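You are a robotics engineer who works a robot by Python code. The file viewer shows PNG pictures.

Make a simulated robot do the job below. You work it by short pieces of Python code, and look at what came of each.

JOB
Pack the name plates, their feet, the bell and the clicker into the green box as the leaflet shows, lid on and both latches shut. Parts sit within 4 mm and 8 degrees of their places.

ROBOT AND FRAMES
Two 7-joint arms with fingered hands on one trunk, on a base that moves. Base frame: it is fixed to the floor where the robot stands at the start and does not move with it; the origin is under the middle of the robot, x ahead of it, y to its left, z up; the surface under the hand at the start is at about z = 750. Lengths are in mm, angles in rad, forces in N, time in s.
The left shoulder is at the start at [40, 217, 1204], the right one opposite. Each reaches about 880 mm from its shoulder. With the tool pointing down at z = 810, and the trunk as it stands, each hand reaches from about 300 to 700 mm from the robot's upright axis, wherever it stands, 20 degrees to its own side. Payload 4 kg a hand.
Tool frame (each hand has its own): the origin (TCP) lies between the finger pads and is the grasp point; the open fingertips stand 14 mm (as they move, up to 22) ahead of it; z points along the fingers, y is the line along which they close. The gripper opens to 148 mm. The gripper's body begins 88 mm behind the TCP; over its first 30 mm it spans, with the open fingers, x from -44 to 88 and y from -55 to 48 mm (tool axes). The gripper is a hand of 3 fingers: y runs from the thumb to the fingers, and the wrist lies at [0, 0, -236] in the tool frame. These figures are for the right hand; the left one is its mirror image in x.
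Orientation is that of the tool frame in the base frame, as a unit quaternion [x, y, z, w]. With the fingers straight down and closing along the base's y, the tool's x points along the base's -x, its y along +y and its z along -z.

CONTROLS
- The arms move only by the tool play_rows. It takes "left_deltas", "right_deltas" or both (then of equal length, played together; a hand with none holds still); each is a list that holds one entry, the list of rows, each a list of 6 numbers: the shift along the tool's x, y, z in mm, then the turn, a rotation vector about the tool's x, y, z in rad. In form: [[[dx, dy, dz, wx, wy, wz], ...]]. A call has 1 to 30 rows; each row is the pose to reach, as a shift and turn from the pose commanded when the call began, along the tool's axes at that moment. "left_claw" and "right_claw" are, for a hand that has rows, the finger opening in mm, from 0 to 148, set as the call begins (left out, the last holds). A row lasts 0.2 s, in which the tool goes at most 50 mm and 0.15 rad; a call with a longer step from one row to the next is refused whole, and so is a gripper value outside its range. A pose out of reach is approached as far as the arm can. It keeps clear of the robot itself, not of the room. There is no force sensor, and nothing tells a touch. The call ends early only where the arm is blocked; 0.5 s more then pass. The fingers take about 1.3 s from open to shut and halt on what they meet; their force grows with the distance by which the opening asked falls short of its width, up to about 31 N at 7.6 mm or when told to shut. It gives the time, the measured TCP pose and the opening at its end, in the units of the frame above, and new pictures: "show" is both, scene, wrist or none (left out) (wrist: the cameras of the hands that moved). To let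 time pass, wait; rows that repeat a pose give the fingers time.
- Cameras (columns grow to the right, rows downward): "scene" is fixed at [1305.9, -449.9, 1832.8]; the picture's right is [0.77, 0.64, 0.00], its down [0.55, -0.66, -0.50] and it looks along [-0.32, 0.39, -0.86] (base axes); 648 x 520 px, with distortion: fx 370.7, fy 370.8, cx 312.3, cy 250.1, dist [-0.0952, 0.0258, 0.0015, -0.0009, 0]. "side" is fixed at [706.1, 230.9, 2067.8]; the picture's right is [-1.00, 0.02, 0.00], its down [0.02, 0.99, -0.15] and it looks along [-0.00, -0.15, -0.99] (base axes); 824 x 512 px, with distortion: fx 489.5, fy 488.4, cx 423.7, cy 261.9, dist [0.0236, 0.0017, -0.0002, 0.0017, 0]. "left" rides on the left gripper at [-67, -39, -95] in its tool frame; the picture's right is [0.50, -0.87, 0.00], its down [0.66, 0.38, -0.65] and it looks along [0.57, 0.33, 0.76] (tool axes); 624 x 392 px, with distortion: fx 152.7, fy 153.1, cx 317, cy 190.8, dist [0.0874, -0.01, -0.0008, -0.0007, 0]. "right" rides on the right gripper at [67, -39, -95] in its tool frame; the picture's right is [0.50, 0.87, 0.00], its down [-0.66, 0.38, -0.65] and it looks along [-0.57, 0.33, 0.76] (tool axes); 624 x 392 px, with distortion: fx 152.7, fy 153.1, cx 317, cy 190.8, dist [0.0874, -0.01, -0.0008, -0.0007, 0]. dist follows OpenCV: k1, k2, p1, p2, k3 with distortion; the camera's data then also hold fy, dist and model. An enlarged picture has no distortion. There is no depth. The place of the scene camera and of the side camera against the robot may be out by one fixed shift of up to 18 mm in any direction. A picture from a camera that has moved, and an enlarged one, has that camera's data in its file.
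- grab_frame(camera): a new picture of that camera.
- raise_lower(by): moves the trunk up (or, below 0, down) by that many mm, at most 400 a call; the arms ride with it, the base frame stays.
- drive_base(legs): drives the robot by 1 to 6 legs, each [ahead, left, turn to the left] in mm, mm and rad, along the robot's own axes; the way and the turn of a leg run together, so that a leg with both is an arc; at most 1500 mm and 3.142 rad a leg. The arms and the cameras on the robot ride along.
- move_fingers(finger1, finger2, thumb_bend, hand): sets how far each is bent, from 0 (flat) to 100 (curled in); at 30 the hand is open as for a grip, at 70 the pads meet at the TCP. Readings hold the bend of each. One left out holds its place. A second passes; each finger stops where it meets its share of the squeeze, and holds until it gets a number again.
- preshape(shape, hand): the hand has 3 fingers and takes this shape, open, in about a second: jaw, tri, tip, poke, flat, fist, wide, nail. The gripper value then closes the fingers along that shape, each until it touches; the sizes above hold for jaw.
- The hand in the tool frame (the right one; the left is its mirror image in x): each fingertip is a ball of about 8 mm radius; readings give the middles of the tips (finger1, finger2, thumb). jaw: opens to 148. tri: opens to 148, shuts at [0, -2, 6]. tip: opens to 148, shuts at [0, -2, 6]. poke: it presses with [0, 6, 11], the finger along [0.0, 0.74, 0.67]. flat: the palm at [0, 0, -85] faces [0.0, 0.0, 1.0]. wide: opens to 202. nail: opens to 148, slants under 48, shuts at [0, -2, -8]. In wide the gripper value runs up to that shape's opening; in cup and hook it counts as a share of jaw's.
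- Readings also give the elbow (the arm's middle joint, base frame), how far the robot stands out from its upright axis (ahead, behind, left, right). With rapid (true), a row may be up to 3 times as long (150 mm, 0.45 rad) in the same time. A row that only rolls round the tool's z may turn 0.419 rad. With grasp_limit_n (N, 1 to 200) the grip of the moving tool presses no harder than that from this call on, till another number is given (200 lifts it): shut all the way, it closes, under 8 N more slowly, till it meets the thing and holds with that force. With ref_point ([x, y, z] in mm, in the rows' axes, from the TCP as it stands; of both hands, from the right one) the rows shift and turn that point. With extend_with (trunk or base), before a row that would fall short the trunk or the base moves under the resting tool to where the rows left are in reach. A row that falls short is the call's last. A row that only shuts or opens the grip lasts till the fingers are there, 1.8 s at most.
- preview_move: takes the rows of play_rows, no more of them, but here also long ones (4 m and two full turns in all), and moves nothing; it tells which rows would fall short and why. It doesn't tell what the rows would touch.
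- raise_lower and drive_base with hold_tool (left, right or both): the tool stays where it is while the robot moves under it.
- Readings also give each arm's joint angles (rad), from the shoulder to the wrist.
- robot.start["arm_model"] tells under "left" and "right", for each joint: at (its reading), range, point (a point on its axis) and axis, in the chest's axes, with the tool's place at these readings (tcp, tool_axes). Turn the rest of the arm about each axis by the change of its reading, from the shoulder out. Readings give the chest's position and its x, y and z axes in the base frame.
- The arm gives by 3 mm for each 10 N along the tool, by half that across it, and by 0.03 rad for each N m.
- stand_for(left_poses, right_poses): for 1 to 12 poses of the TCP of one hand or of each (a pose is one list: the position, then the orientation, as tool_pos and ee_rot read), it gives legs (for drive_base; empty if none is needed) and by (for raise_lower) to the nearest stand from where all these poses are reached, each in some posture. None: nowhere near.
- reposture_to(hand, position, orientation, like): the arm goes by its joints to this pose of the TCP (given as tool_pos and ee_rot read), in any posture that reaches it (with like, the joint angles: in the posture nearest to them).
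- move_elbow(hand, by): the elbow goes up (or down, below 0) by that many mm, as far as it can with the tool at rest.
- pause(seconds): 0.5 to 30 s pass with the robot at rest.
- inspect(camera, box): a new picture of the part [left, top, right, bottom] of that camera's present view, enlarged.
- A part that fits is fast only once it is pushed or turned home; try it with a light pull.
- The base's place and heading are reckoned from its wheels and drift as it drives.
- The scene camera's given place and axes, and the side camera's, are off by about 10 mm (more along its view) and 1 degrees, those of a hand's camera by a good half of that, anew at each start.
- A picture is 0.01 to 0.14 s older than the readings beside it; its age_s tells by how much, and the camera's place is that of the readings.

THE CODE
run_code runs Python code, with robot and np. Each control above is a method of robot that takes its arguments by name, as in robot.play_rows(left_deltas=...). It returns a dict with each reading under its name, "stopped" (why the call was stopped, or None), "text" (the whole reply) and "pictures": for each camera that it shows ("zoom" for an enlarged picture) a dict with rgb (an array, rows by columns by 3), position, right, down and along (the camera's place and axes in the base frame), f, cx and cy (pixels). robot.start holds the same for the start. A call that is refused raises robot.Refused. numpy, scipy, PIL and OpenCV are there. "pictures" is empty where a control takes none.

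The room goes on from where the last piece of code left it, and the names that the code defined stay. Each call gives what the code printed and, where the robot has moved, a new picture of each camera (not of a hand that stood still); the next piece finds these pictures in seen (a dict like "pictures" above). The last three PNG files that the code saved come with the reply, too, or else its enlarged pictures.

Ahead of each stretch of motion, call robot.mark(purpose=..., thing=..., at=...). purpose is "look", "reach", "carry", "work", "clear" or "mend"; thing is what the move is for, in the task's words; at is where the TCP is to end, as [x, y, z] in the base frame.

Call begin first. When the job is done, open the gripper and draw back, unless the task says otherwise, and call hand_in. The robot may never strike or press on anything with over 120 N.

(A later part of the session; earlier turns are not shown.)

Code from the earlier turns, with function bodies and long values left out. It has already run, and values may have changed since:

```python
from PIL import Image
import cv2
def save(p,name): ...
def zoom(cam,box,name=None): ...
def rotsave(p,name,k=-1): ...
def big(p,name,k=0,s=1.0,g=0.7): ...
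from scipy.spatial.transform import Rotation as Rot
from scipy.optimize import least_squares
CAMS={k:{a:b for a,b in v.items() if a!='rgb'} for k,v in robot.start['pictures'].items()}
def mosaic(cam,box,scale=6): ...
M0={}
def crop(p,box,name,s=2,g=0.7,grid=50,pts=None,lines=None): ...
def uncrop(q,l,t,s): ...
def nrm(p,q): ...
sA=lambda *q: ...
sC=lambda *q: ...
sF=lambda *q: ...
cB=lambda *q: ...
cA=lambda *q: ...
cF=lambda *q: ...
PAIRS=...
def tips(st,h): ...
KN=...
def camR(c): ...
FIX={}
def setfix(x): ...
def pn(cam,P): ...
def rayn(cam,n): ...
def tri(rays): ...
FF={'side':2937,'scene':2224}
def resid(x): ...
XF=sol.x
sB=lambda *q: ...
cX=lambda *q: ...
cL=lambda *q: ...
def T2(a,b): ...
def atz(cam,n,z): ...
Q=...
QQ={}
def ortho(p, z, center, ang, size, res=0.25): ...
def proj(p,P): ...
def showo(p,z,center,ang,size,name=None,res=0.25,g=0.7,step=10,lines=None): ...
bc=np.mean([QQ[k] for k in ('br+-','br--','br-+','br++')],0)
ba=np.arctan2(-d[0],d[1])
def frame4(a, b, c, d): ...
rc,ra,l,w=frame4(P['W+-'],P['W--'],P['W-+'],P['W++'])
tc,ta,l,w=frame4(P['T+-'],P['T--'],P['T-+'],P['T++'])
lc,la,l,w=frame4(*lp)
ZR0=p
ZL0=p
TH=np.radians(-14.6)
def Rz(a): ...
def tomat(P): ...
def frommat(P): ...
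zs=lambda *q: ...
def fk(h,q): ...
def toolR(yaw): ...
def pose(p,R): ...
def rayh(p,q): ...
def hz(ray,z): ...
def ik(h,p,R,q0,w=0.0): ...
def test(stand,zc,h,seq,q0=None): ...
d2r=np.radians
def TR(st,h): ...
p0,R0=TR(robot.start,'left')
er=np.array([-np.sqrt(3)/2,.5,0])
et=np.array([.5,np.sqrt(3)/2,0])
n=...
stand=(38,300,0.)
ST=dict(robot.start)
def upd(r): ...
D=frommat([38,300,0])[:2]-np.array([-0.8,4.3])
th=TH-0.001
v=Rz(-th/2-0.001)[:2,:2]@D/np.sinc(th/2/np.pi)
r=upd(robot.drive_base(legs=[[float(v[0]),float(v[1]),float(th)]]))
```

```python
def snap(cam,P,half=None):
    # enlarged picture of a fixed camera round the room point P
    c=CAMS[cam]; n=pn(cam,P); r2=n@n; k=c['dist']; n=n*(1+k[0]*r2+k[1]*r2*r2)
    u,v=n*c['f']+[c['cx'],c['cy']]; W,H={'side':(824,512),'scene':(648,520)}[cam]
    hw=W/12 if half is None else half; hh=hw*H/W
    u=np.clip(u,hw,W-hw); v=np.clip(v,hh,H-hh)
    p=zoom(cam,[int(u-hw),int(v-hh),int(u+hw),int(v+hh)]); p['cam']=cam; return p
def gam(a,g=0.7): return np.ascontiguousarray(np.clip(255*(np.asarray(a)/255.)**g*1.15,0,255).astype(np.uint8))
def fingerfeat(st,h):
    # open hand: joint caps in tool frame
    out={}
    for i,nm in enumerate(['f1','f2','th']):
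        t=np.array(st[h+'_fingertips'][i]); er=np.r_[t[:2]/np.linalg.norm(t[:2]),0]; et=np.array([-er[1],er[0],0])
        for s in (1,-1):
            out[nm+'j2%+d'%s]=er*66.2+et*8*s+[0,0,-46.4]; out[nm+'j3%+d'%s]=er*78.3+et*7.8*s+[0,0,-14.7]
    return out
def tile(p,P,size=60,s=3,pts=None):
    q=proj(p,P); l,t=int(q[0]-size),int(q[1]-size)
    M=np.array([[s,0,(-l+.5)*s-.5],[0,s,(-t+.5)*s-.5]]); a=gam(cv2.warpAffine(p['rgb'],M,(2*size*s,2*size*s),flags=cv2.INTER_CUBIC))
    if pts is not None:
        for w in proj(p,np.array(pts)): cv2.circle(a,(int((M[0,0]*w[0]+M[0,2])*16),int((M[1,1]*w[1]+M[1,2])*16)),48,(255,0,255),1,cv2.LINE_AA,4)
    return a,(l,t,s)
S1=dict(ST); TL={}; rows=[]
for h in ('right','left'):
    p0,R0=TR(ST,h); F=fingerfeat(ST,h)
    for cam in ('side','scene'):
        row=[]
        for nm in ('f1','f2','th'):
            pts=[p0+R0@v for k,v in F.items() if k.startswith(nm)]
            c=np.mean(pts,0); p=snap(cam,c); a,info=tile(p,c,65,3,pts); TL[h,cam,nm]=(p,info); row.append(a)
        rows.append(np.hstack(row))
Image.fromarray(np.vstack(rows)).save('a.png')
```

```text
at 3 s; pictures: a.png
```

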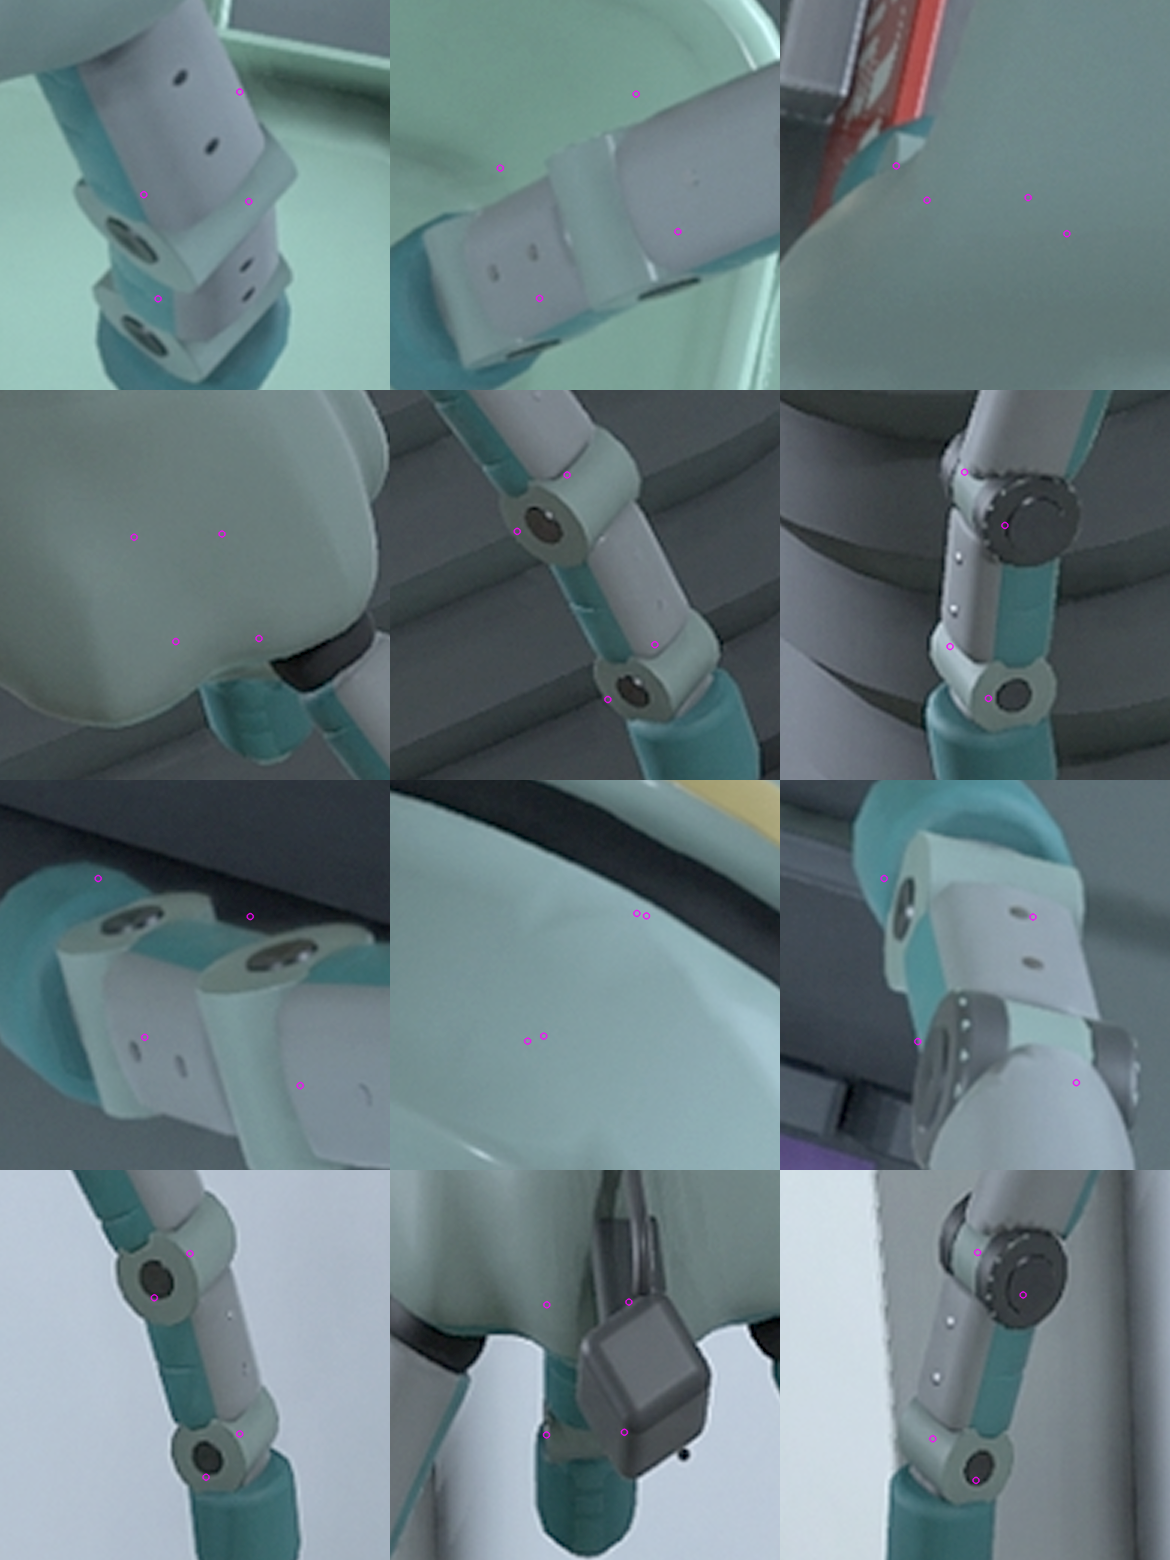

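```python
def untile(key,X,Y,ox,oy):
    p,(l,t,s)=TL[key]; return nrm(p,uncrop((X-ox,Y-oy),l,t,s))
S0=dict(robot.start)
CAPS=[]  # (stand, state, hand, cam, finger, joint, n)
for h,cam,f,j,n in [('right','side','f2',2,sA(860,683)),('right','side','f2',3,sA(790,744)),('right','side','f1',2,sA(1328,677)),('right','side','f1',3,sA(1330,740)),('right','side','th',3,sA(997,235)),
 ('right','scene','f2',2,cF(469,967)),('right','scene','f2',3,cF(535,1049)),('right','scene','th',2,cF(120,1044)),('right','scene','th',3,cF(127,1142)),
 ('left','side','f1',2,sF(365,880)),('left','side','f1',3,sF(240,910)),('left','side','th',2,sF(676,252)),('left','side','th',3,sF(601,183)),
 ('left','scene','f1',2,cF(1112,175)),('left','scene','f1',3,cF(1158,269)),('left','scene','th',2,cF(798,232)),('left','scene','th',3,cF(792,340))]: CAPS.append((0,S0,h,cam,f,j,n))
for h,cam,f,j,X,Y in [('right','side','f1',2,132,240),('right','side','f1',3,144,336),('right','side','f2',2,668,290),('right','side','f2',3,533,349),
 ('right','scene','f2',2,542,525),('right','scene','f2',3,632,691),('right','scene','th',2,1033,521),('right','scene','th',3,1013,695),
 ('left','side','f1',2,282,955),('left','side','f1',3,132,921),('left','side','th',2,933,1078),('left','side','th',3,904,909),
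 ('left','scene','f1',2,156,1279),('left','scene','f1',3,207,1459),('left','scene','th',2,1028,1281),('left','scene','th',3,979,1468)]:
    CAPS.append((1,S1,h,cam,f,j,untile((h,cam,f),X,Y,X//390*390,Y//390*390)))
ODO=np.zeros(3); PIV=np.array([110,273,0.])
def o2r(p,R=None,odo=None):
    o=ODO if odo is None else odo; Q_=Rz(o[2]); pp=(np.asarray(p)-PIV)@Q_.T+PIV+[o[0],o[1],0]
    return pp if R is None else (pp,Q_@R)
def r2o(p,R=None):
    Q_=Rz(-ODO[2]); pp=(np.asarray(p)-PIV-[ODO[0],ODO[1],0])@Q_.T+PIV
    return pp if R is None else (pp,Q_@R)
def cappos(c,g,odo):
    k,st,h,cam,f,j,n=c; p0,R0=TR(st,h)
    if k: p0,R0=o2r(p0,R0,odo)
    t=np.array(st[h+'_fingertips'][['f1','f2','th'].index(f)]); er=np.r_[t[:2]/np.linalg.norm(t[:2]),0]; et=np.array([-er[1],er[0],0])
    r,z,w=(g[0],g[1],g[2]+(g[6] if f=='th' else 0)) if j==2 else g[3:6]
    c0=p0+R0@(er*r+[0,0,z]); s=np.sign((FIX[cam][0]-c0)@(R0@et))
    return c0+R0@et*w*s
KN=KN
def resid2(x):
    r=list(resid(x[:15])); odo=x[15:18]; g=x[18:25]; hb={'left':x[25:28],'right':x[28:31]}
    E=[]
    for c in CAPS:
        e=(pn(c[3],cappos(c,g,odo)+hb[c[2]])-c[6])*FF[c[3]]; E.append(e); r+=list(e/1.0)
    r+=list(odo/[10,10,.02])+list((g-[66.2,-46.4,8,78.3,-14.7,7.8,0])/[2,1.5,2,1.5,.7,2,2])+list(x[25:31]/1.0)
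    resid2.E=E
    return np.array(r)
sol=least_squares(resid2,np.r_[XF,0,0,0,66.2,-46.4,8,78.3,-14.7,7.8,0,np.zeros(6)],x_scale='jac'); rr=resid2(sol.x); X2=sol.x
print(X2[[0,1,2,6,7,8,12,13,14]],np.degrees(X2[[3,4,5,9,10,11]]).round(2).tolist(),'odo',X2[15:17],np.degrees(X2[17]),'g',X2[18:25],'hb',X2[25:])
print(np.array(resid2.E).T)
P=resid.P
for k in ('mat+-','mat++','T+-','W--','or_t-','bell'): print(k,P[k])
```

```text
[-3.  -6.8 -4.7 10.7  6.   1.5  9.8 -1.  -4. ] [-0.34, 0.48, -0.0, -0.06, -0.58, 1.23] odo [ 0.2 -1.7] 0.7608246442569574 g [ 66.6 -46.7   9.   78.5 -14.6   8.5   0.1] hb [-0.3  0.   0.3 -1.   0.5 -0.3]
[[-0.8 -2.9 -0.1  0.6 -0.5 -1.5 -0.8 -0.8 -0.  -0.4 -0.7  0.9  1.5 -0.8 -0.2  0.9  0.5  0.8  1.6  0.8 -0.2  0.2  0.4  0.3  1.7  0.3  0.  -0.  -1.6 -0.5 -0.2
  -0.   0.8]
 [-0.8  0.2  1.2  0.5 -0.2  0.5  1.  -0.7 -1.3 -1.2  0.2 -0.4  1.6 -0.2  0.1  0.2 -1.1 -0.9 -0.3 -0.3  0.9 -0.7 -0.3  1.   0.6  0.7 -0.  -1.6  0.6  0.4  0.1
   0.6  0.1]]
mat+- [ 621.9 -371.   757. ]
mat++ [864.7 557.8 758.3]
T+- [784.2 354.5 767.6]
W-- [447.4 388.3 827. ]
or_t- [ 611.9 -230.6  825.8]
bell [638.9 319.9 791.7]
at 3 s; pictures: none, as the robot has not moved
```

```python
ODO=X2[15:18].copy()
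HB={'left':X2[25:28].copy(),'right':X2[28:31].copy()}
def cur(h,st=None):
    p,R=o2r(*TR(ST if st is None else st,h)); return p+HB[h],R
YAW={'left':TH+np.pi/2,'right':TH+np.pi/2}
def decomp(h):
    p,R=cur(h); z=R[:,2]; ax=np.cross([0,0,-1.],z); s=np.linalg.norm(ax); tilt=ax/max(s,1e-9)*np.arctan2(s,-z[2])
    R0=Rot.from_rotvec(-tilt).as_matrix()@R; y=np.arctan2(R0[1,1],R0[0,1]); y+=2*np.pi*np.round((YAW[h]-y)/(2*np.pi))
    return np.r_[p,y,tilt[:2]]
def RR(w): return Rot.from_rotvec([w[4],w[5],0]).as_matrix()@toolR(w[3])
def W(p,yaw,tilt=(0,0),v=40,blend=25): return dict(w=np.r_[p,yaw,tilt[0],tilt[1]],v=v,blend=blend)
def plan(h,wps,wmax=0.135,acc=14):
    w0=decomp(h); pts=[w0]+[x['w'] for x in wps]; vs=[x['v'] for x in wps]
    K=40/wmax
    dist=lambda a,b:max(np.linalg.norm(a[:3]-b[:3]),K*np.linalg.norm(a[3:]-b[3:]))
    dense=[w0]; vv=[vs[0]]
    def line(a,b,v):
        n=max(1,int(dist(a,b)/0.5))
        for i in range(1,n+1): dense.append(a+(b-a)*i/n); vv.append(v)
    for i in range(1,len(pts)):
        if i==len(pts)-1: line(dense[-1],pts[i],vs[i-1]); break
        d0,d1=dist(pts[i-1],pts[i]),dist(pts[i],pts[i+1]); b=wps[i-1]['blend']
        b0=min(b,d0*.5 if i>1 else d0*.95); b1=min(b,d1*.5 if i<len(pts)-2 else d1*.95)
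        A=pts[i]+(pts[i-1]-pts[i])*b0/max(d0,1e-6); B=pts[i]+(pts[i+1]-pts[i])*b1/max(d1,1e-6)
        line(dense[-1],A,vs[i-1]); n=max(2,int((b0+b1)/0.5))
        for j in range(1,n+1):
            t=j/n; dense.append((1-t)**2*A+2*t*(1-t)*pts[i]+t*t*B); vv.append(vs[i-1]*(1-t)+vs[i]*t)
    dense=np.array(dense); ds=np.array([max(dist(a,b),1e-6) for a,b in zip(dense[:-1],dense[1:])]); v=np.array(vv,float); v[0]=min(v[0],3); v[-1]=min(v[-1],2)
    for i in range(1,len(v)): v[i]=min(v[i],np.sqrt(v[i-1]**2+2*acc*ds[i-1]))
    for i in range(len(v)-2,-1,-1): v[i]=min(v[i],np.sqrt(v[i+1]**2+2*acc*ds[i]))
    t=np.r_[0,np.cumsum(ds/((v[1:]+v[:-1])/2))]; n=max(1,int(np.ceil(t[-1]-.15)))
    ts=np.linspace(0,t[-1],n+1)[1:]
    return np.array([np.interp(ts,t,dense[:,k]) for k in range(6)]).T
def torows(h,path):
    p0,R0=cur(h); rows=[]; prev=np.zeros(3)
    for w in path:
        rv=Rot.from_matrix(R0.T@RR(w)).as_rotvec(); a=np.linalg.norm(rv)
        if a>1e-6:
            alt=rv*(1-2*np.pi/a)
            if np.linalg.norm(alt-prev)<np.linalg.norm(rv-prev): rv=alt
        prev=rv; rows.append([float(x) for x in np.r_[(w[:3]-p0)@R0,rv]])
    return rows
def prev(h,wps,**k):
    path=plan(h,wps,**k); idx=np.unique(np.linspace(0,len(path)-1,min(30,len(path))).round().astype(int))
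    r=robot.preview_move(**{h+'_deltas':[torows(h,path[idx])]}); print(len(path),'rows:',r['text'][:600])
def status(h):
    w=decomp(h); print(h,'mat',tomat(w[:3]),'yaw',round(np.degrees(w[3]-TH),2),'tilt',np.degrees(tomat([w[4],w[5],0])[:2]).round(2).tolist(),'open',ST[h+'_opening'],'q',np.round(ST[h+'_joint angles'],2).tolist(),'t',ST['t'])
def go(h,wps,claw=None,limit=None,quiet=False,**k):
    path=plan(h,wps,**k); nch=int(np.ceil(len(path)/30))
    for i,ch in enumerate(np.array_split(path,nch)):
        a={h+'_deltas':[torows(h,ch)]}
        if claw is not None and i==0: a[h+'_claw']=float(claw)
        if limit is not None and i==0: a['grasp_limit_n']=limit
        r=upd(robot.play_rows(**a)); YAW[h]=ch[-1][3]
        e=decomp(h)-ch[-1]
        if r.get('stopped') or np.linalg.norm(e[:3])>12:
            print('SHORT',e,r['text'][:400]); status(h); raise RuntimeError('move fell short')
    if not quiet: status(h); print('  rows',len(path),'err',tomat(e[:3]),np.degrees(e[3:]).round(2).tolist())
    return r
def grip(h,claw,limit=None):
    a={h+'_deltas':[[[0.]*6]],h+'_claw':float(claw)}
    if limit is not None: a['grasp_limit_n']=limit
    r=upd(robot.play_rows(**a)); print('open',ST[h+'_opening'],'bend',ST[h+'_bend'],'tips',ST[h+'_fingertips']); return r
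def mark(purpose,thing,p): robot.mark(purpose=purpose,thing=thing,at=[round(float(x),1) for x in r2o(np.asarray(p)[:3])])
def loc(c,ang,u,v,z): return np.array([c[0]+u*np.cos(ang)-v*np.sin(ang),c[1]+u*np.sin(ang)+v*np.cos(ang),z])
def objs():
    global rc,ra,tc,ta,bc,ba,lc,la,ZM,P,QQ
    P=resid.P; ZM=(P['mat+-'][2]+P['mat++'][2])/2
    rc,ra,_,_=frame4(P['W+-'],P['W--'],P['W-+'],P['W++']); tc,ta,_,_=frame4(P['T+-'],P['T--'],P['T-+'],P['T++'])
    QQ={k:T2(a,b)[0] for k,(a,b) in Q.items()}
    bc,ba,_,_=frame4(QQ['br+-'],QQ['br--'],QQ['br-+'],QQ['br++'])
    lc,la,_,_=frame4(*[atz('side',sB(*q),ZM+6) for q in [(1084,309),(1355,358),(1216,1288),(932,1236)]])
    print('ZM',round(ZM,1),'rack',tomat(rc),round(np.degrees(ra-TH),2),'tray',tomat(tc),round(np.degrees(ta-TH),2),'box',tomat(bc),round(np.degrees(ba-TH),2),'lid',tomat(lc),round(np.degrees(la-TH),2))
objs(); status('left'); status('right')
g=loc(rc,ra,0,-80-3.3,rc[2]-14); up=np.array([0,0,1.])
pl=loc(bc,ba,0,83.3,rc[2]-12)
prev('left',[W(g+up*110,ra+1.5*np.pi),W(g,ra+1.5*np.pi)])
prev('left',[W(g+up*110,ra+1.5*np.pi),W(g,ra+1.5*np.pi),W(g+up*150,ra+1.5*np.pi),W(pl+up*150,ba+.5*np.pi),W(pl,ba+.5*np.pi)])
g2=loc(rc,ra,0,83.3,rc[2]-14); pl2=loc(bc,ba,0,-83.3,rc[2]-12)
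prev('left',[W(g2,ra+.5*np.pi),W(g2+up*150,ra+.5*np.pi),W(pl2+up*150,ba+1.5*np.pi),W(pl2,ba+1.5*np.pi)])
```

```text
ZM 757.6 rack [400.  565.4 826.9] -2.79 tray [596.8 637.9 768. ] 1.62 box [590.8 277.1 868.1] -0.1 lid [383.3 277.6 763.6] 2.97
left mat [ 418.1  545.1 1119.9] yaw 90.77 tilt [-0.15, 0.21] open 147.9 q [1.96, 0.94, -1.51, 2.14, -1.94, 2.18, -1.09] t 2.6
right mat [ 480.1  194.7 1048.2] yaw 90.54 tilt [-0.03, 0.23] open 147.9 q [1.65, 0.52, -1.4, 1.94, -2.19, 2.17, 2.26] t 2.6
28 rows: every row is in reach
left fingertips at the last pose, as now bent (base frame): [[424.0, 344.0, 808.0], [559.0, 300.0, 808.0], [530.0, 439.0, 808.0]]
57 rows: every row is in reach
left fingertips at the last pose, as now bent (base frame): [[739.0, 212.0, 811.0], [603.0, 250.0, 810.0], [638.0, 112.0, 810.0]]
41 rows: left hand would fall short: row 28, 29, 30 (row 28: the arm would meet the other arm; short by 30.0 mm and 0.0 rad; the last pose is in reach with the trunk moved by -100.0 mm; with extend_with the robot looks for a place from which the rows are in reach)
left fingertips at the last pose, as now bent (base frame): [[536.0, 10.0, 810.0], [673.0, -28.0, 810.0], [637.0, 110.0, 810.0]]
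at 3 s; pictures: scene, side
```

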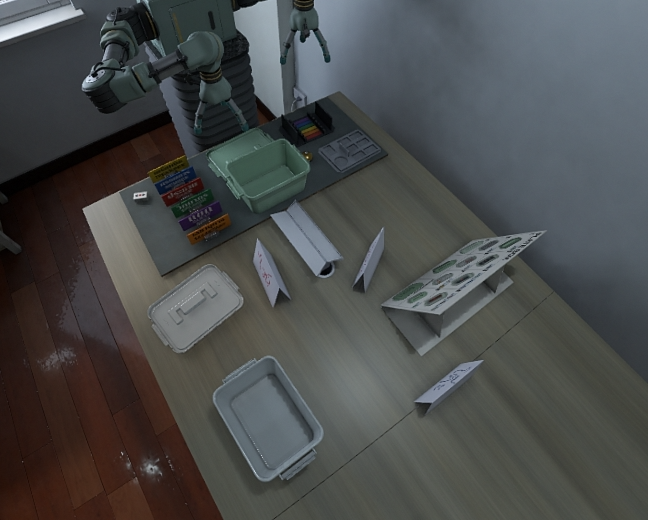

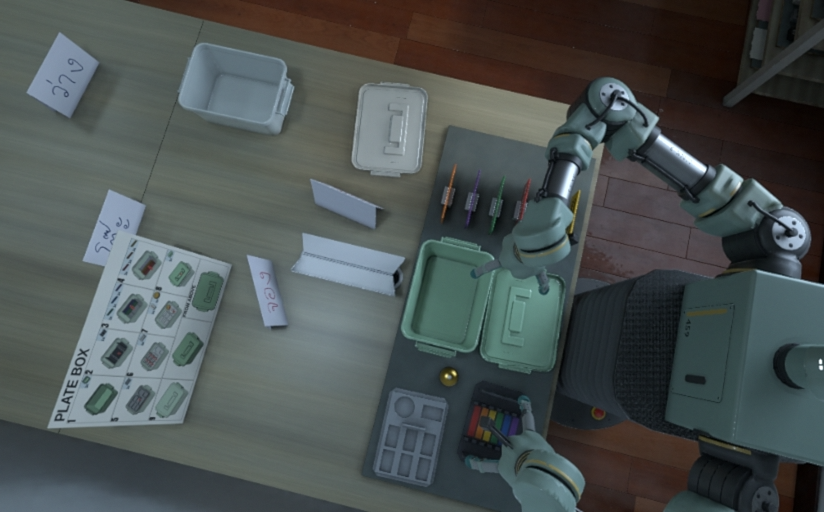

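```python
def go2(wl,wr,cl=None,cr=None,limit=None,**k):
    PA={'left':plan('left',wl,**k),'right':plan('right',wr,**k)}; n=max(len(v) for v in PA.values())
    for h in PA: PA[h]=np.vstack([PA[h]]+[PA[h][-1:]]*(n-len(PA[h])))
    for i,idx in enumerate(np.array_split(np.arange(n),int(np.ceil(n/30)))):
        a={h+'_deltas':[torows(h,PA[h][idx])] for h in PA}
        if i==0:
            if cl is not None: a['left_claw']=float(cl)
            if cr is not None: a['right_claw']=float(cr)
            if limit is not None: a['grasp_limit_n']=limit
        r=upd(robot.play_rows(**a)); E={}
        for h in PA: YAW[h]=PA[h][idx[-1]][3]; E[h]=decomp(h)-PA[h][idx[-1]]
        if r.get('stopped') or max(np.linalg.norm(e[:3]) for e in E.values())>12:
            print('SHORT',E,r['text'][:400]); status('left'); status('right'); raise RuntimeError('move fell short')
    for h in PA: status(h); print('  rows',n,'err',tomat(E[h][:3]),np.degrees(E[h][3:]).round(2).tolist())
def plates():
    global PL
    PL={}; zt=np.mean([P[k][2] for k in P if '_t' in k])
    ends={'orange':(sA(229,398),sA(110,880)),'purple':(sA(448,450),sA(335,934)),'green':(sA(669,502),sA(561,988)),'red':(sA(896,528),sA(792,1016))}
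    for k,(a,b) in ends.items():
        a,b=atz('side',a,zt),atz('side',b,zt); d=b-a; PL[k]=((a+b)/2,np.arctan2(-d[0],d[1]),np.linalg.norm(d))
    for k,(s,a,b) in {'blue':(sA(1017,1070),cB(395,441),cB(775,270)),'yellow':(sA(1243,1124),cB(326,327),cB(700,162))}.items():
        a,b=atz('scene',a,zt),atz('scene',b,zt); d=b-a; PL[k]=(atz('side',s,zt)-d/2,np.arctan2(-d[0],d[1]),np.linalg.norm(d))
    for k,(c,a,l) in PL.items(): print(k,tomat(c),round(np.degrees(a-TH),2),round(l,1))
plates()
c,a,_=PL['green']; gr=loc(c,a,-3.3,0,c[2]+45)
mark('reach','rack',g)
go2([W(g+up*120,ra+1.5*np.pi-0.25,blend=60),W(g+up*45,ra+1.5*np.pi,v=25)],[W(gr+up*50,a+np.pi,blend=40),W(gr,a+np.pi,v=25)],cl=36,cr=30)
print(ST['left_fingertips'],ST['left_bend'],ST['right_fingertips'],ST['right_bend'],ST['chest position'])
```

```text
orange [650.5   5.5 824.7] -0.15 149.5
purple [584.3   5.6 824.7] 0.1 149.4
green [517.9   5.6 824.7] 0.23 149.4
red [451.8  -2.3 824.7] 0.25 149.8
blue [384.9  -2.  824.7] -0.44 149.3
yellow [319.1  -2.  824.7] -0.22 149.3
left mat [393.2 479.9 859.9] yaw 267.06 tilt [-0.01, 0.11] open 35.3 q [1.04, 0.78, -1.31, 2.29, -2.66, 2.12, 2.22] t 9.0
  rows 26 err [-2.8 -2.3  2. ] [-0.15, 0.02, 0.11]
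right mat [513.8   4.6 868.8] yaw 179.99 tilt [0.07, 0.09] open 29.9 q [1.48, 0.92, -1.75, 1.83, -2.16, 1.6, 0.46] t 9.0
  rows 26 err [-0.8 -1.  -0.9] [-0.24, 0.09, 0.07]
[[-21.7, 12.3, 5.2], [21.9, 13.0, 5.7], [0.7, -26.2, 5.6]] [61.0, 60.0, 61.0] [[19.3, 11.6, 6.7], [-19.0, 10.8, 5.3], [0.0, -23.4, 5.9]] [62.0, 62.0, 62.0] [117.5, 271.6, 1201.7]
at 9 s; pictures: scene, right, left, side
```

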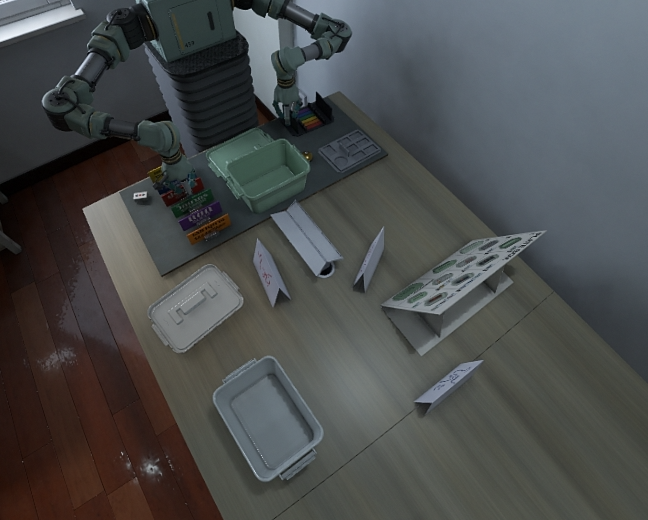

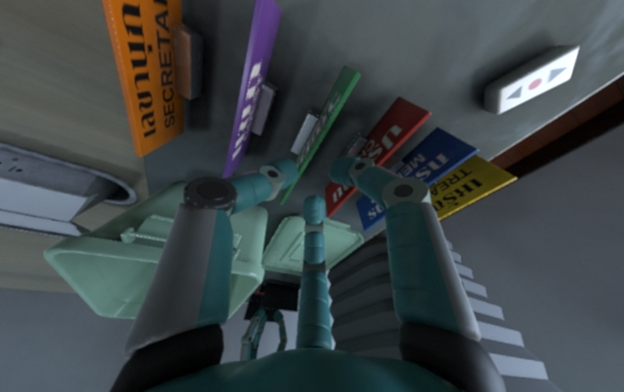

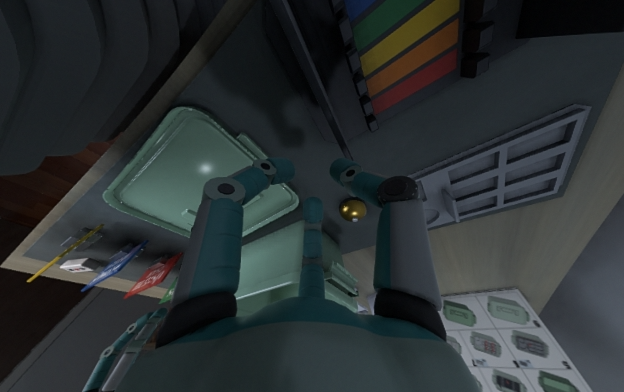

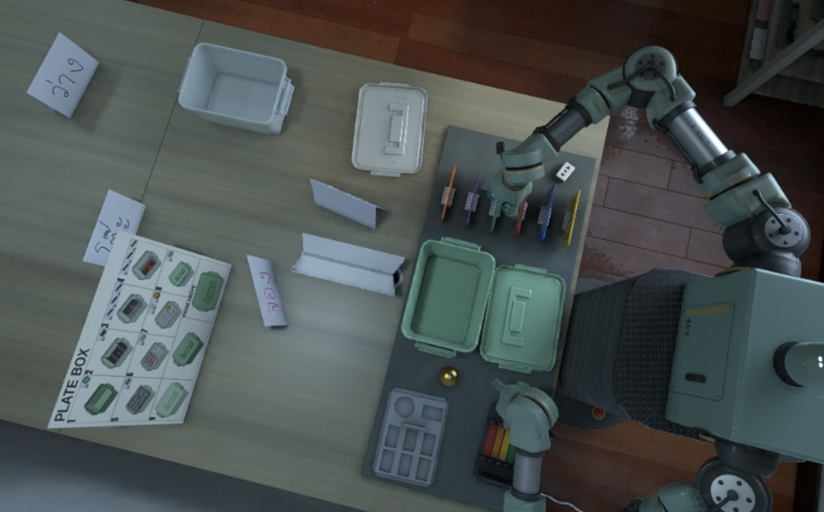

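```python
S2=dict(ST); rows=[]
for h in ('right','left'):
    p0,R0=cur(h); row=[]
    for cam in ('side','scene'):
        pts=[p0+R0@np.array(t) for t in ST[h+'_fingertips']]
        c=p0+R0@np.array([0,0,-35]); p=snap(cam,c); a,info=tile(p,c,160 if cam=='side' else 120,2.25 if cam=='side' else 3,pts) if cam=='scene' else tile(p,c,180,2,pts); TL[h,cam]=(p,info); row.append(a)
    rows.append(np.hstack(row))
Image.fromarray(np.vstack(rows)).save('a.png')
ZL2=zoom('left',[180,0,600,260]); big(ZL2,'b.png',0,2.4)
ZR2=zoom('right',[180,0,600,260]); big(ZR2,'c.png',0,2.4)
ZCL=snap('side',frommat([378,-125,770]))
```

```text
at 9 s; pictures: a.png, b.png, c.png
```

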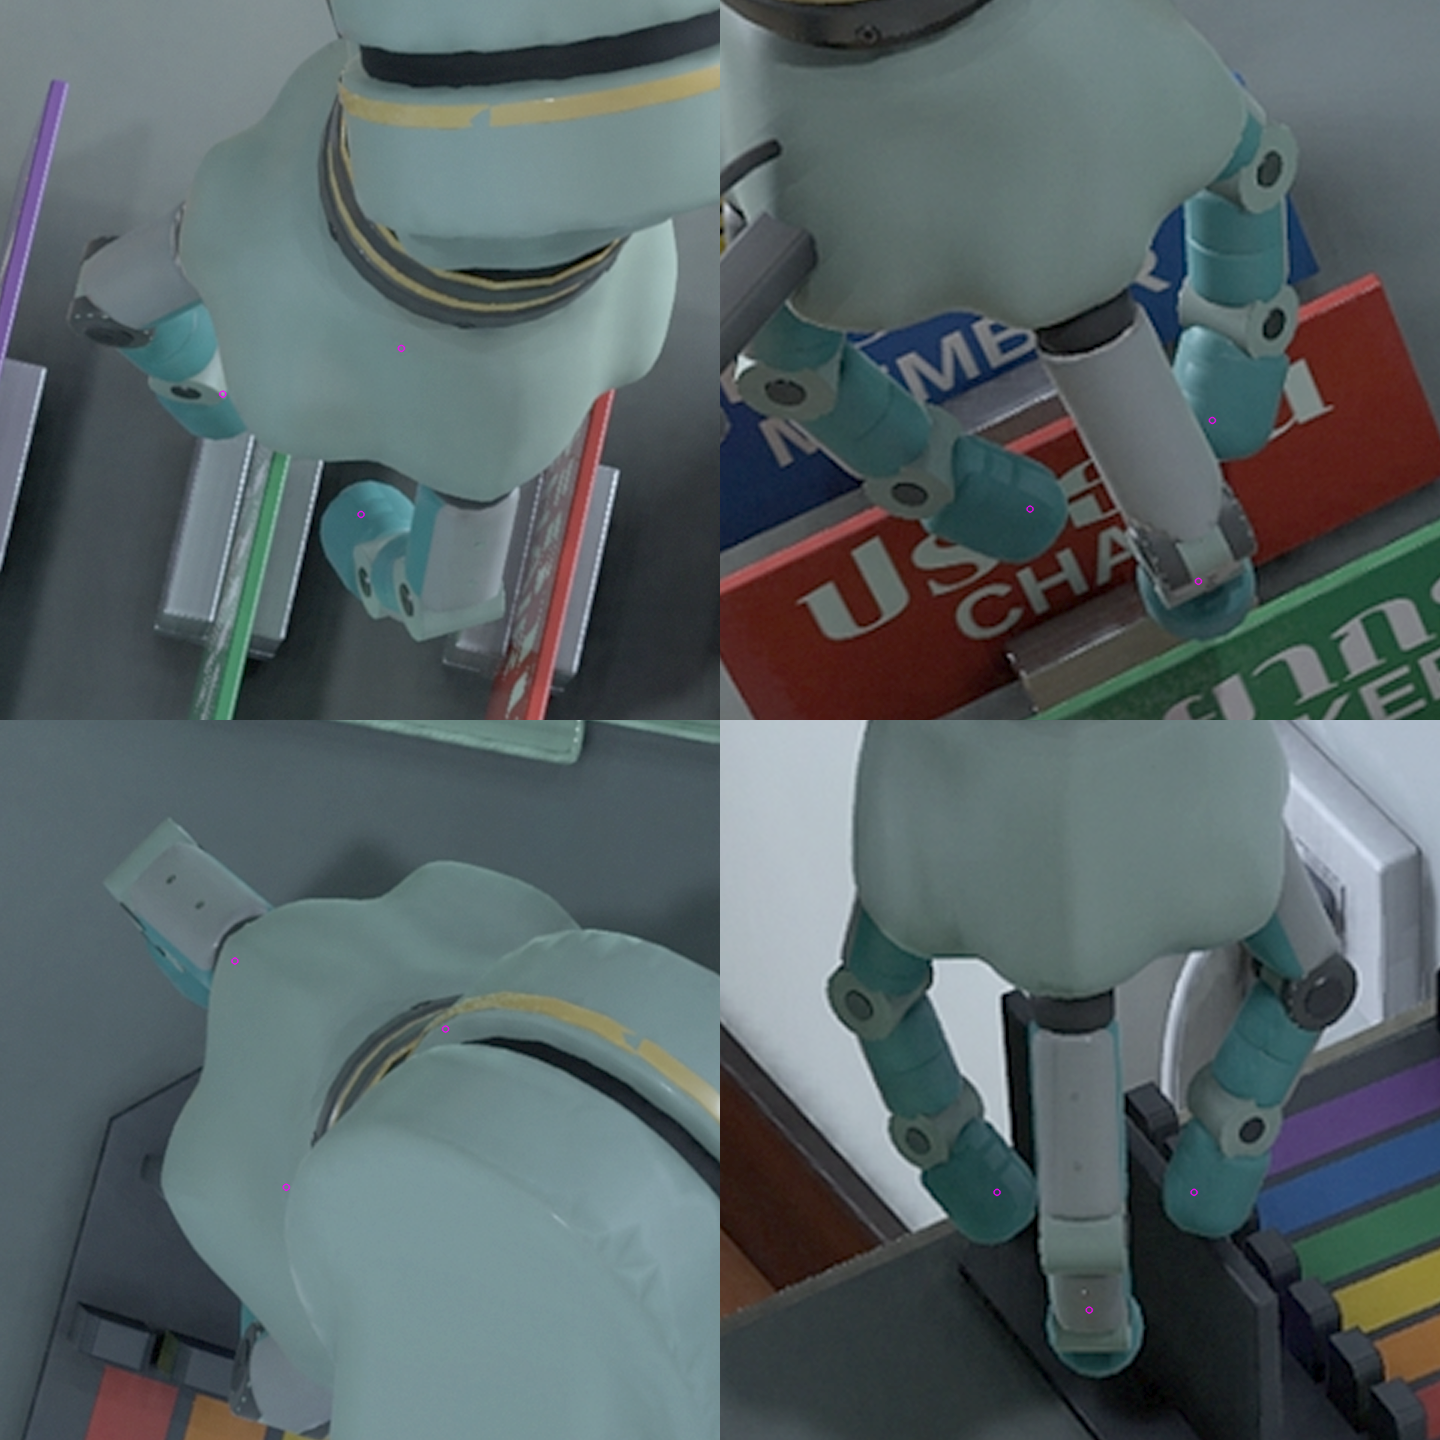

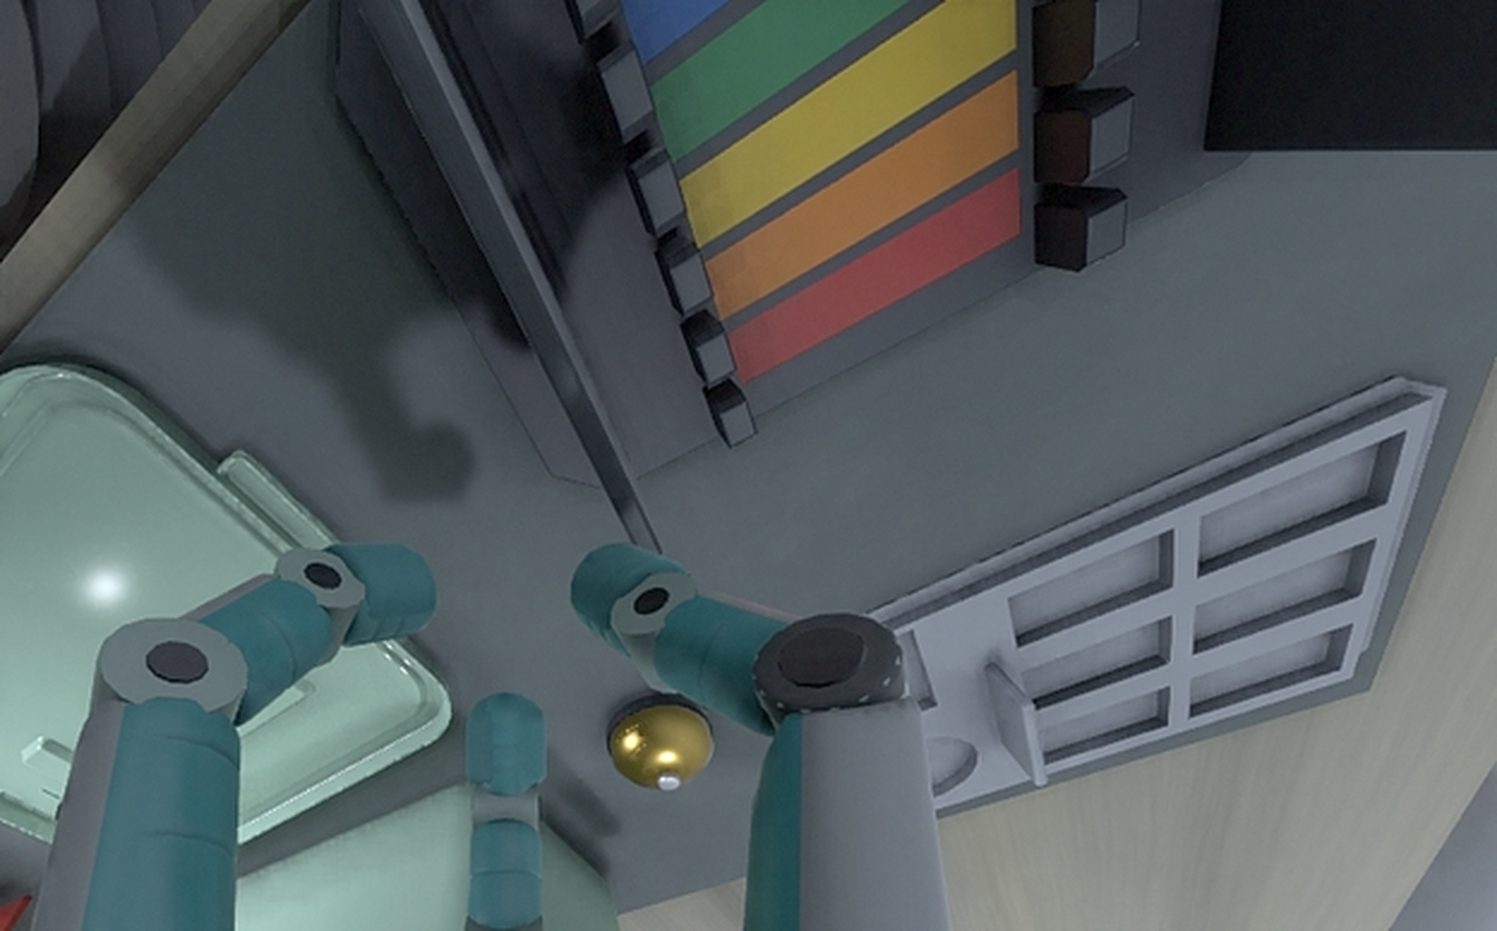

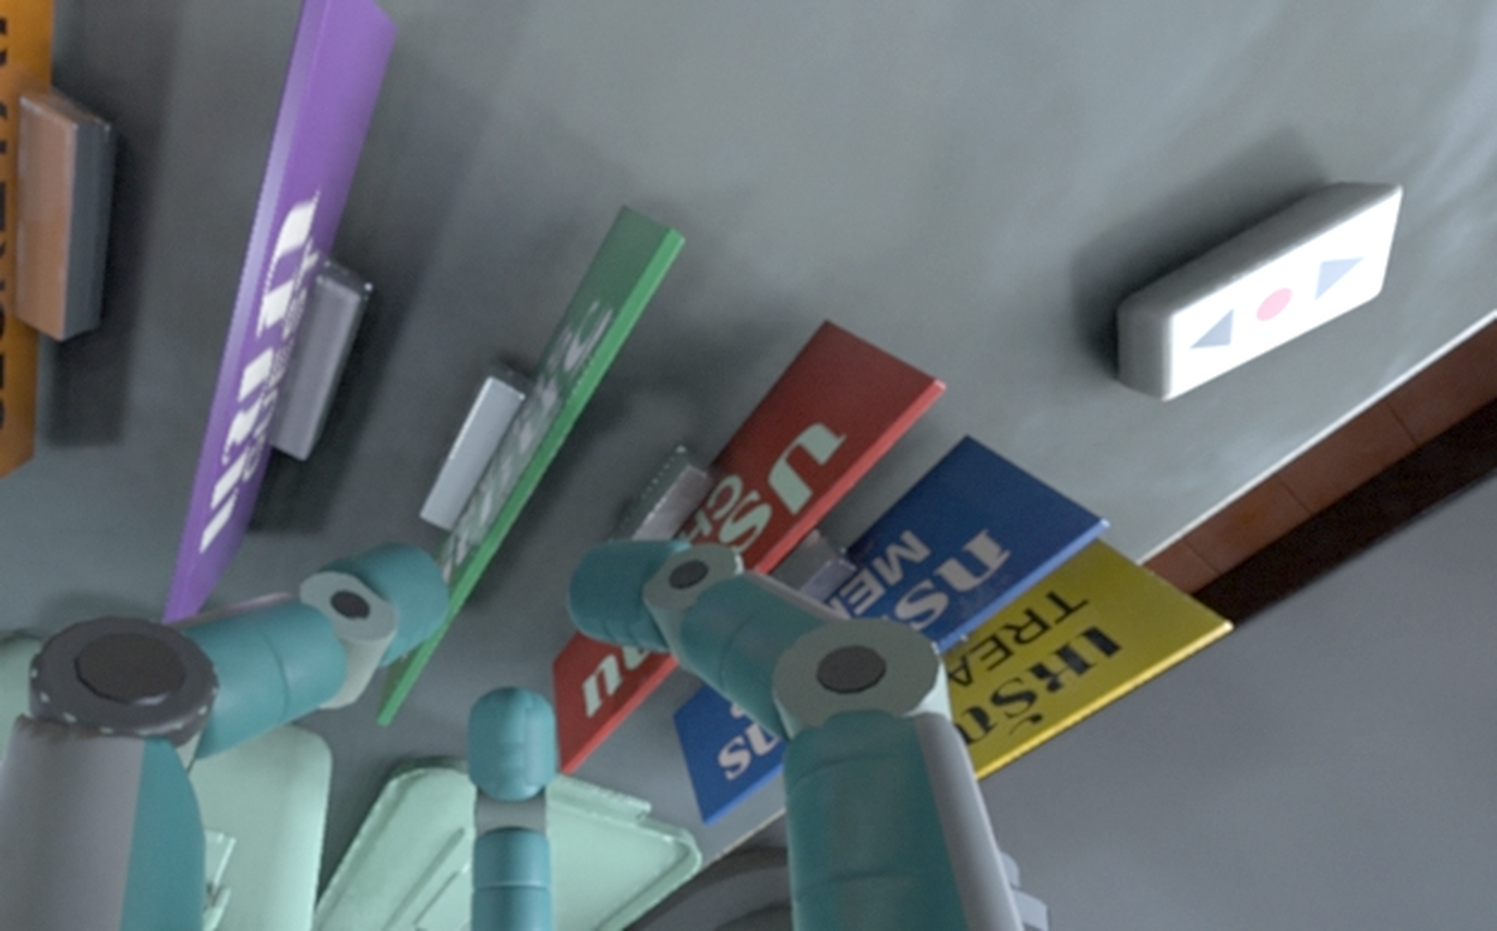

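```python
STATES={0:S0,1:S1,2:S2}
def hn(p,s): return lambda *q:nrm(p,uncrop(q,0,0,s))
l2,r2_,l0,r0=hn(ZL2,2.4),hn(ZR2,2.4),hn(ZL0,2),hn(ZR0,2)
OBS=[]  # (cam,state,name,n,sigma rad)
for k,(a,b) in {**PAIRS,**Q}.items():
    w=2 if k in Q else 1
    OBS+=[('side',0,k,a,w*.9/2937),('scene',0,k,b,w*.9/2224)]
OBS+=[('scene',0,'bl_t-',cB(395,441),.9/2224),('scene',0,'ye_t-',cB(326,327),.9/2224),('scene',0,'gr_b-',cB(618,780),.9/2224),('scene',0,'re_b-',cB(526,668),.9/2224),('scene',0,'bl_b-',cB(454,549),.9/2224)]
def addo(cam,st,f,d,s):
    for k,q in d.items(): OBS.append((cam,st,k,f(*q),s))
addo('left',2,l2,{'red++':(1020,235),'red-+':(1018,168),'T-+':(1432,398),'TB3-+':(1407,430),'TB3--':(1200,515),'TB3+-':(1198,577),'TB3++':(1383,503),'TA3--':(1008,597),'TA3-+':(1173,530),'TA3++':(1172,588),'bell':(669,783),'mat++':(1369,689),'tab-+':(237,454)},.004)
addo('right',2,r2_,{'gr_t-':(677,238),'gr_t+':(385,722),'re_t-':(940,385),'re_t+':(566,772),'bl_t-':(1105,524),'bl_t+':(708,822),'ye_t-':(1229,626),'gr_b-':(626,206),'re_b-':(827,321),'bl_b-':(968,437)},.004)
addo('right',0,r0,{'or_t-':(296,441),'or_t+':(470,551),'pu_t-':(341,373),'pu_t+':(520,506),'gr_t-':(396,292),'gr_t+':(579,452),'re_t-':(449,178),'re_t+':(642,378),'bl_t-':(537,40),'bl_t+':(727,298),'ye_t+':(832,202),'mat+-':(124,315)},.004)
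addo('left',0,l0,{'red++':(237,153),'red-+':(256,184),'pur-+':(346,342),'pur++':(336,321),'W++':(96,170),'W+-':(346,86),'W--':(458,333),'ye_t+':(1080,143)},.004)
CP=[(c[0],c[2],c[3],c[4],c[5],c[6],1.0/FF[c[3]]) for c in CAPS]  # state,hand,cam,finger,joint,n,sigma
for h,cam,f,j,X,Y in [('right','side','th',2,100,325),('right','side','th',3,185,390),('right','side','f2',3,366,578),('right','side','f2',2,405,592),('right','scene','f1',2,786,391),('right','scene','f1',3,909,494),('right','scene','f2',2,1269,170),('right','scene','f2',3,1274,321),
 ('left','scene','f1',2,858,1005),('left','scene','f1',3,916,1140),('left','scene','th',2,1327,993),('left','scene','th',3,1251,1129)]:
    CP.append((2,h,cam,f,j,untile((h,cam),X,Y,X//720*720,Y//720*720),1.2/FF[cam]))
for st,h,f_,L in [(2,'left',l2,[('f1',2,177,661),('f1',3,322,575),('th',2,820,655),('th',3,651,600)]),(2,'right',r2_,[('th',2,132,667),('th',3,350,604),('f1',2,851,668),('f1',3,687,573)]),
  (0,'left',l0,[('f1',2,254,592),('f1',3,293,447),('th',2,1075,590),('th',3,1055,444)]),(0,'right',r0,[('th',2,118,548),('th',3,167,394),('f1',2,1017,545),('f1',3,965,394)])]:
    for f,j,X,Y in L: CP.append((st,h,h,f,j,f_(X,Y),.007))
MOUNT={}
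for h,zz,st in (('left',ZL0,S0),('right',ZR0,S0)):
    p0,R0=TR(st,h); MOUNT[h]=((zz['position']-p0)@R0,R0.T@camR(zz)); print(h,MOUNT[h][0])
FDIR={'right':{'f1':30,'f2':150,'th':-90},'left':{'f1':150,'f2':30,'th':-90}}
def fjoints(r,G):
    # G: L3,L2,w3,w2,alpha82,alpha24,beta82,beta24
    t=(r-24)/58; al=G[5]+(G[4]-G[5])*t; be=G[7]+(G[6]-G[7])*t
    j3=np.array([r+G[0]*np.sin(al),6-G[0]*np.cos(al)]); j2=j3+G[1]*np.array([np.sin(be),-np.cos(be)]); return j2,j3
def bundle(prior=None):
    global ODO,HE,PT,G,HB,HP
    names=sorted({o[2] for o in OBS}); ix={k:i for i,k in enumerate(names)}
    hs=sorted({(o[1],o[0]) for o in OBS if o[0] in('left','right')}|{(c[0],c[1]) for c in CP}); hx={k:i for i,k in enumerate(hs)}
    TRS={k:TR(STATES[k[0]],k[1]) for k in hs}
    def unpack(x):
        global ODO,HE,G,HB,HP
        setfix(x[:15]); ODO=x[15:18]; G=x[18:26]; HB={'left':x[26:29],'right':x[29:32]}; HE={}; HP={}
        for i,h in enumerate(('left','right')): HE[h]=(MOUNT[h][0]+x[32+6*i:35+6*i],Rot.from_rotvec(x[35+6*i:38+6*i]).as_matrix()@MOUNT[h][1])
        e=x[44:44+6*len(hs)].reshape(-1,6); ER=Rot.from_rotvec(e[:,3:]).as_matrix()
        for k,i in hx.items():
            p,R=TRS[k]
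            if k[0]: p,R=o2r(p,R)
            HP[k]=(p+HB[k[1]]+e[i,:3],ER[i]@R)
        return e,x[44+6*len(hs):].reshape(-1,3)
    def cam(c,st):
        if c in FIX: return FIX[c]
        p,R=HP[st,c]; return p+R@HE[c][0],R@HE[c][1]
    groups=[([ix[k] for k in names if k[0]=='T'],.5),([ix[k] for k in names if '_t' in k],.4),([ix[k] for k in names if k[0]=='W'],.4),([ix['mat+-'],ix['mat++']],.5),([ix[k] for k in names if '_b' in k],.7)]
    def f(x):
        e,X=unpack(x); r=[]; cc={}
        for c,st,k,n,s in OBS:
            if (c,st) not in cc: cc[c,st]=cam(c,st)
            C,R=cc[c,st]; v=(X[ix[k]]-C)@R; r.append((v[:2]/v[2]-n)/s)
        for st,h,c,fg,j,n,s in CP:
            C,R=cam(c,st); p0,R0=HP[st,h]; a=np.radians(FDIR[h][fg]); er=np.array([np.cos(a),np.sin(a),0]); et=np.array([-er[1],er[0],0])
            rb=np.mean([np.hypot(*t[:2]) for t in STATES[st][h+'_fingertips']]); J=fjoints(rb,G)[j-2]
            c0=p0+R0@(er*J[0]+[0,0,J[1]]); c0=c0+R0@et*G[5-j]*np.sign((C-c0)@(R0@et)); v=(c0-C)@R; r.append((v[:2]/v[2]-n)/s)
        for gi,s in groups: z=X[gi,2]; r.append((z-z.mean())/s)
        r+=[x[0:3]/8,x[3:6]/.012,x[6:9]/8,x[9:12]/.012,x[12:15]/9,ODO/[10,10,.03],(G-G0)/[2,2,2,2,.2,.3,.2,.3],x[26:32]/.8,x[32:35]/4,x[35:38]/.008,x[38:41]/4,x[41:44]/.008,(e/[.5,.5,.5,.003,.003,.003]).ravel()]
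        return np.concatenate(r)
    G0=np.array([21,34,8.5,9,-.17,.6,-.35,.6])
    x0=np.r_[X2[:18],G0,np.zeros(18)] if prior is None else prior[:44]
    X0=[]
    for k in names:
        if k in PT: X0.append(PT[k])
        else:
            unpack(np.r_[x0,np.zeros(6*len(hs))]); rays=[]
            for c,st,kk,n,s in OBS:
                if kk==k: C,R=cam(c,st); d=R@np.r_[n,1]; rays.append((C,d/np.linalg.norm(d)))
            X0.append(tri(rays))
    s=least_squares(f,np.r_[x0,np.zeros(6*len(hs)),np.ravel(X0)],x_scale='jac',loss='soft_l1',f_scale=2,max_nfev=15)
    r=f(s.x); e,X=unpack(s.x); PT={k:X[i].copy() for k,i in ix.items()}
    E=np.linalg.norm(r[:2*(len(OBS)+len(CP))].reshape(-1,2),axis=1)
    print('rms',np.sqrt(np.mean(E**2)).round(2),'big',[((OBS[i][:3] if i<len(OBS) else CP[i-len(OBS)][:5]),round(E[i],1)) for i in np.where(E>2.5)[0]])
    print('odo',ODO[:2],np.degrees(ODO[2]).round(2),'G',G[:4],np.degrees(G[4:]),'HB',HB,'HE',HE['left'][0],np.degrees(s.x[35:38]),HE['right'][0],np.degrees(s.x[41:44]))
    for k,i in hx.items(): print(k,e[i,:3],np.degrees(e[i,3:]).round(2).tolist())
    return s.x
PT={**P,**QQ}
XB=bundle()
resid.P={k:v for k,v in PT.items()}; objs(); plates()
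for r_ in (82,24,13,10): print(r_,fjoints(r_,G))
```

```text
left [-68.9 -41.4 -94.7]
right [ 67.9 -38.3 -93.3]
rms 9.73 big [(('scene', 0, 'mat++'), np.float64(2.5)), (('side', 0, 'red-+'), np.float64(2.9)), (('left', 2, 'red++'), np.float64(99.2)), (('left', 2, 'red-+'), np.float64(107.7)), (('left', 0, 'ye_t+'), np.float64(23.3)), ((2, 'right', 'side', 'th', 2), np.float64(5.9)), ((2, 'right', 'side', 'th', 3), np.float64(8.8)), ((2, 'right', 'side', 'f2', 3), np.float64(3.4)), ((2, 'right', 'side', 'f2', 2), np.float64(4.0)), ((2, 'left', 'scene', 'th', 2), np.float64(4.7)), ((2, 'left', 'scene', 'th', 3), np.float64(3.1)), ((2, 'left', 'left', 'f1', 3), np.float64(2.7)), ((2, 'left', 'left', 'th', 2), np.float64(3.0)), ((2, 'left', 'left', 'th', 3), np.float64(5.9)), ((2, 'right', 'right', 'th', 2), np.float64(2.8)), ((2, 'right', 'right', 'th', 3), np.float64(6.9))]
odo [ 0.1 -1. ] 0.63 G [21.4 34.1  8.2  8.8] [ -9.5  42.3 -20.4  25.1] HB {'left': array([ 0.1, -0.1,  0.3]), 'right': array([-0.4,  0.3, -0.4])} HE [ -71.3  -45.5 -101.2] [ 0.2  0.1 -0. ] [ 68.5 -38.  -92. ] [-0.7  0.1 -0.2]
(0, 'left') [ 0.1 -0.2 -0.1] [-0.02, -0.1, 0.0]
(0, 'right') [-0.3  0.1 -0.3] [0.11, 0.09, 0.11]
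(1, 'left') [-0.3  0.2  0. ] [-0.05, 0.03, -0.11]
(1, 'right') [ 0.3  0.2 -0.4] [-0.11, 0.04, -0.21]
(2, 'left') [ 0.2 -0.   0.1] [0.01, -0.11, 0.2]
(2, 'right') [-0.2 -0.2  0.5] [0.21, 0.07, -0.24]
ZM 757.3 rack [400.1 565.3 826.6] -2.86 tray [597.1 637.9 767.8] 1.56 box [591.1 277.  868.2] -0.11 lid [383.5 277.5 763.3] 2.96
orange [650.7   5.4 824.5] -0.16 149.5
purple [584.5   5.5 824.5] 0.09 149.4
green [518.1   5.5 824.5] 0.22 149.4
red [451.9  -2.4 824.5] 0.24 149.8
blue [385.   -2.1 824.5] -0.45 149.4
yellow [319.3  -2.1 824.5] -0.24 149.3
82 (array([ 66.6, -47. ]), array([ 78.5, -15.1]))
24 (array([ 52.8, -40.7]), array([38.4, -9.8]))
13 (array([ 48.8, -35.5]), array([29.9, -7.1]))
10 (array([ 47.5, -33.9]), array([27.5, -6.3]))
at 9 s; pictures: none, as the robot has not moved
```

```python
pS=snap('side',frommat([400,590,790]),95); pC=snap('scene',frommat([400,590,790]),60)
c=frommat([410,580,0])
A=np.hstack([showo(M0['side'],761,c,TH,(300,340),res=.5,g=.5),showo(pS,761,c,TH,(300,340),res=.5,g=.5)]); Image.fromarray(A).save('a.png')
big(pC,'b.png',0,1.6)
print(ST['text'])
```

```text
t: 9.0
left_tool_pos: [502.8, 361.8, 859.6]
left_ee_rot: [0.987, -0.159, -0.001, 0.0]
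left_opening: 35.3
left_shape: jaw
left_bend: [61.0, 60.0, 61.0]
left_fingertips: [[-21.7, 12.3, 5.2], [21.9, 13.0, 5.7], [0.7, -26.2, 5.6]]
left_joint angles: [1.044, 0.785, -1.314, 2.29, -2.662, 2.117, 2.215]
left_elbow: [502.0, 639.9, 1069.1]
right_tool_pos: [493.9, -129.0, 869.1]
right_ee_rot: [-0.606, 0.795, 0.001, 0.0]
right_opening: 29.9
right_shape: jaw
right_bend: [62.0, 62.0, 62.0]
right_fingertips: [[19.3, 11.6, 6.7], [-19.0, 10.8, 5.3], [0.0, -23.4, 5.9]]
right_joint angles: [1.482, 0.923, -1.754, 1.831, -2.164, 1.595, 0.464]
right_elbow: [258.9, -269.0, 1174.2]
left joints allow a turn about the tool's z of: [5.934, -0.873]
right joints allow a turn about the tool's z of: [2.967, -3.665]
trunk travel left (down, up): [-375.0, 131.0]
robot x, y, heading: [109.8, 272.8, -0.261]
stands out: [539.0, 276.0, 525.0, 562.0]
chest position: [117.5, 271.6, 1201.7]
chest axes: [[0.9668, -0.2554, -0.0041], [0.2554, 0.9668, 0.0003], [0.0039, -0.0014, 1.0]]
at 9 s; pictures: a.png, b.png
```

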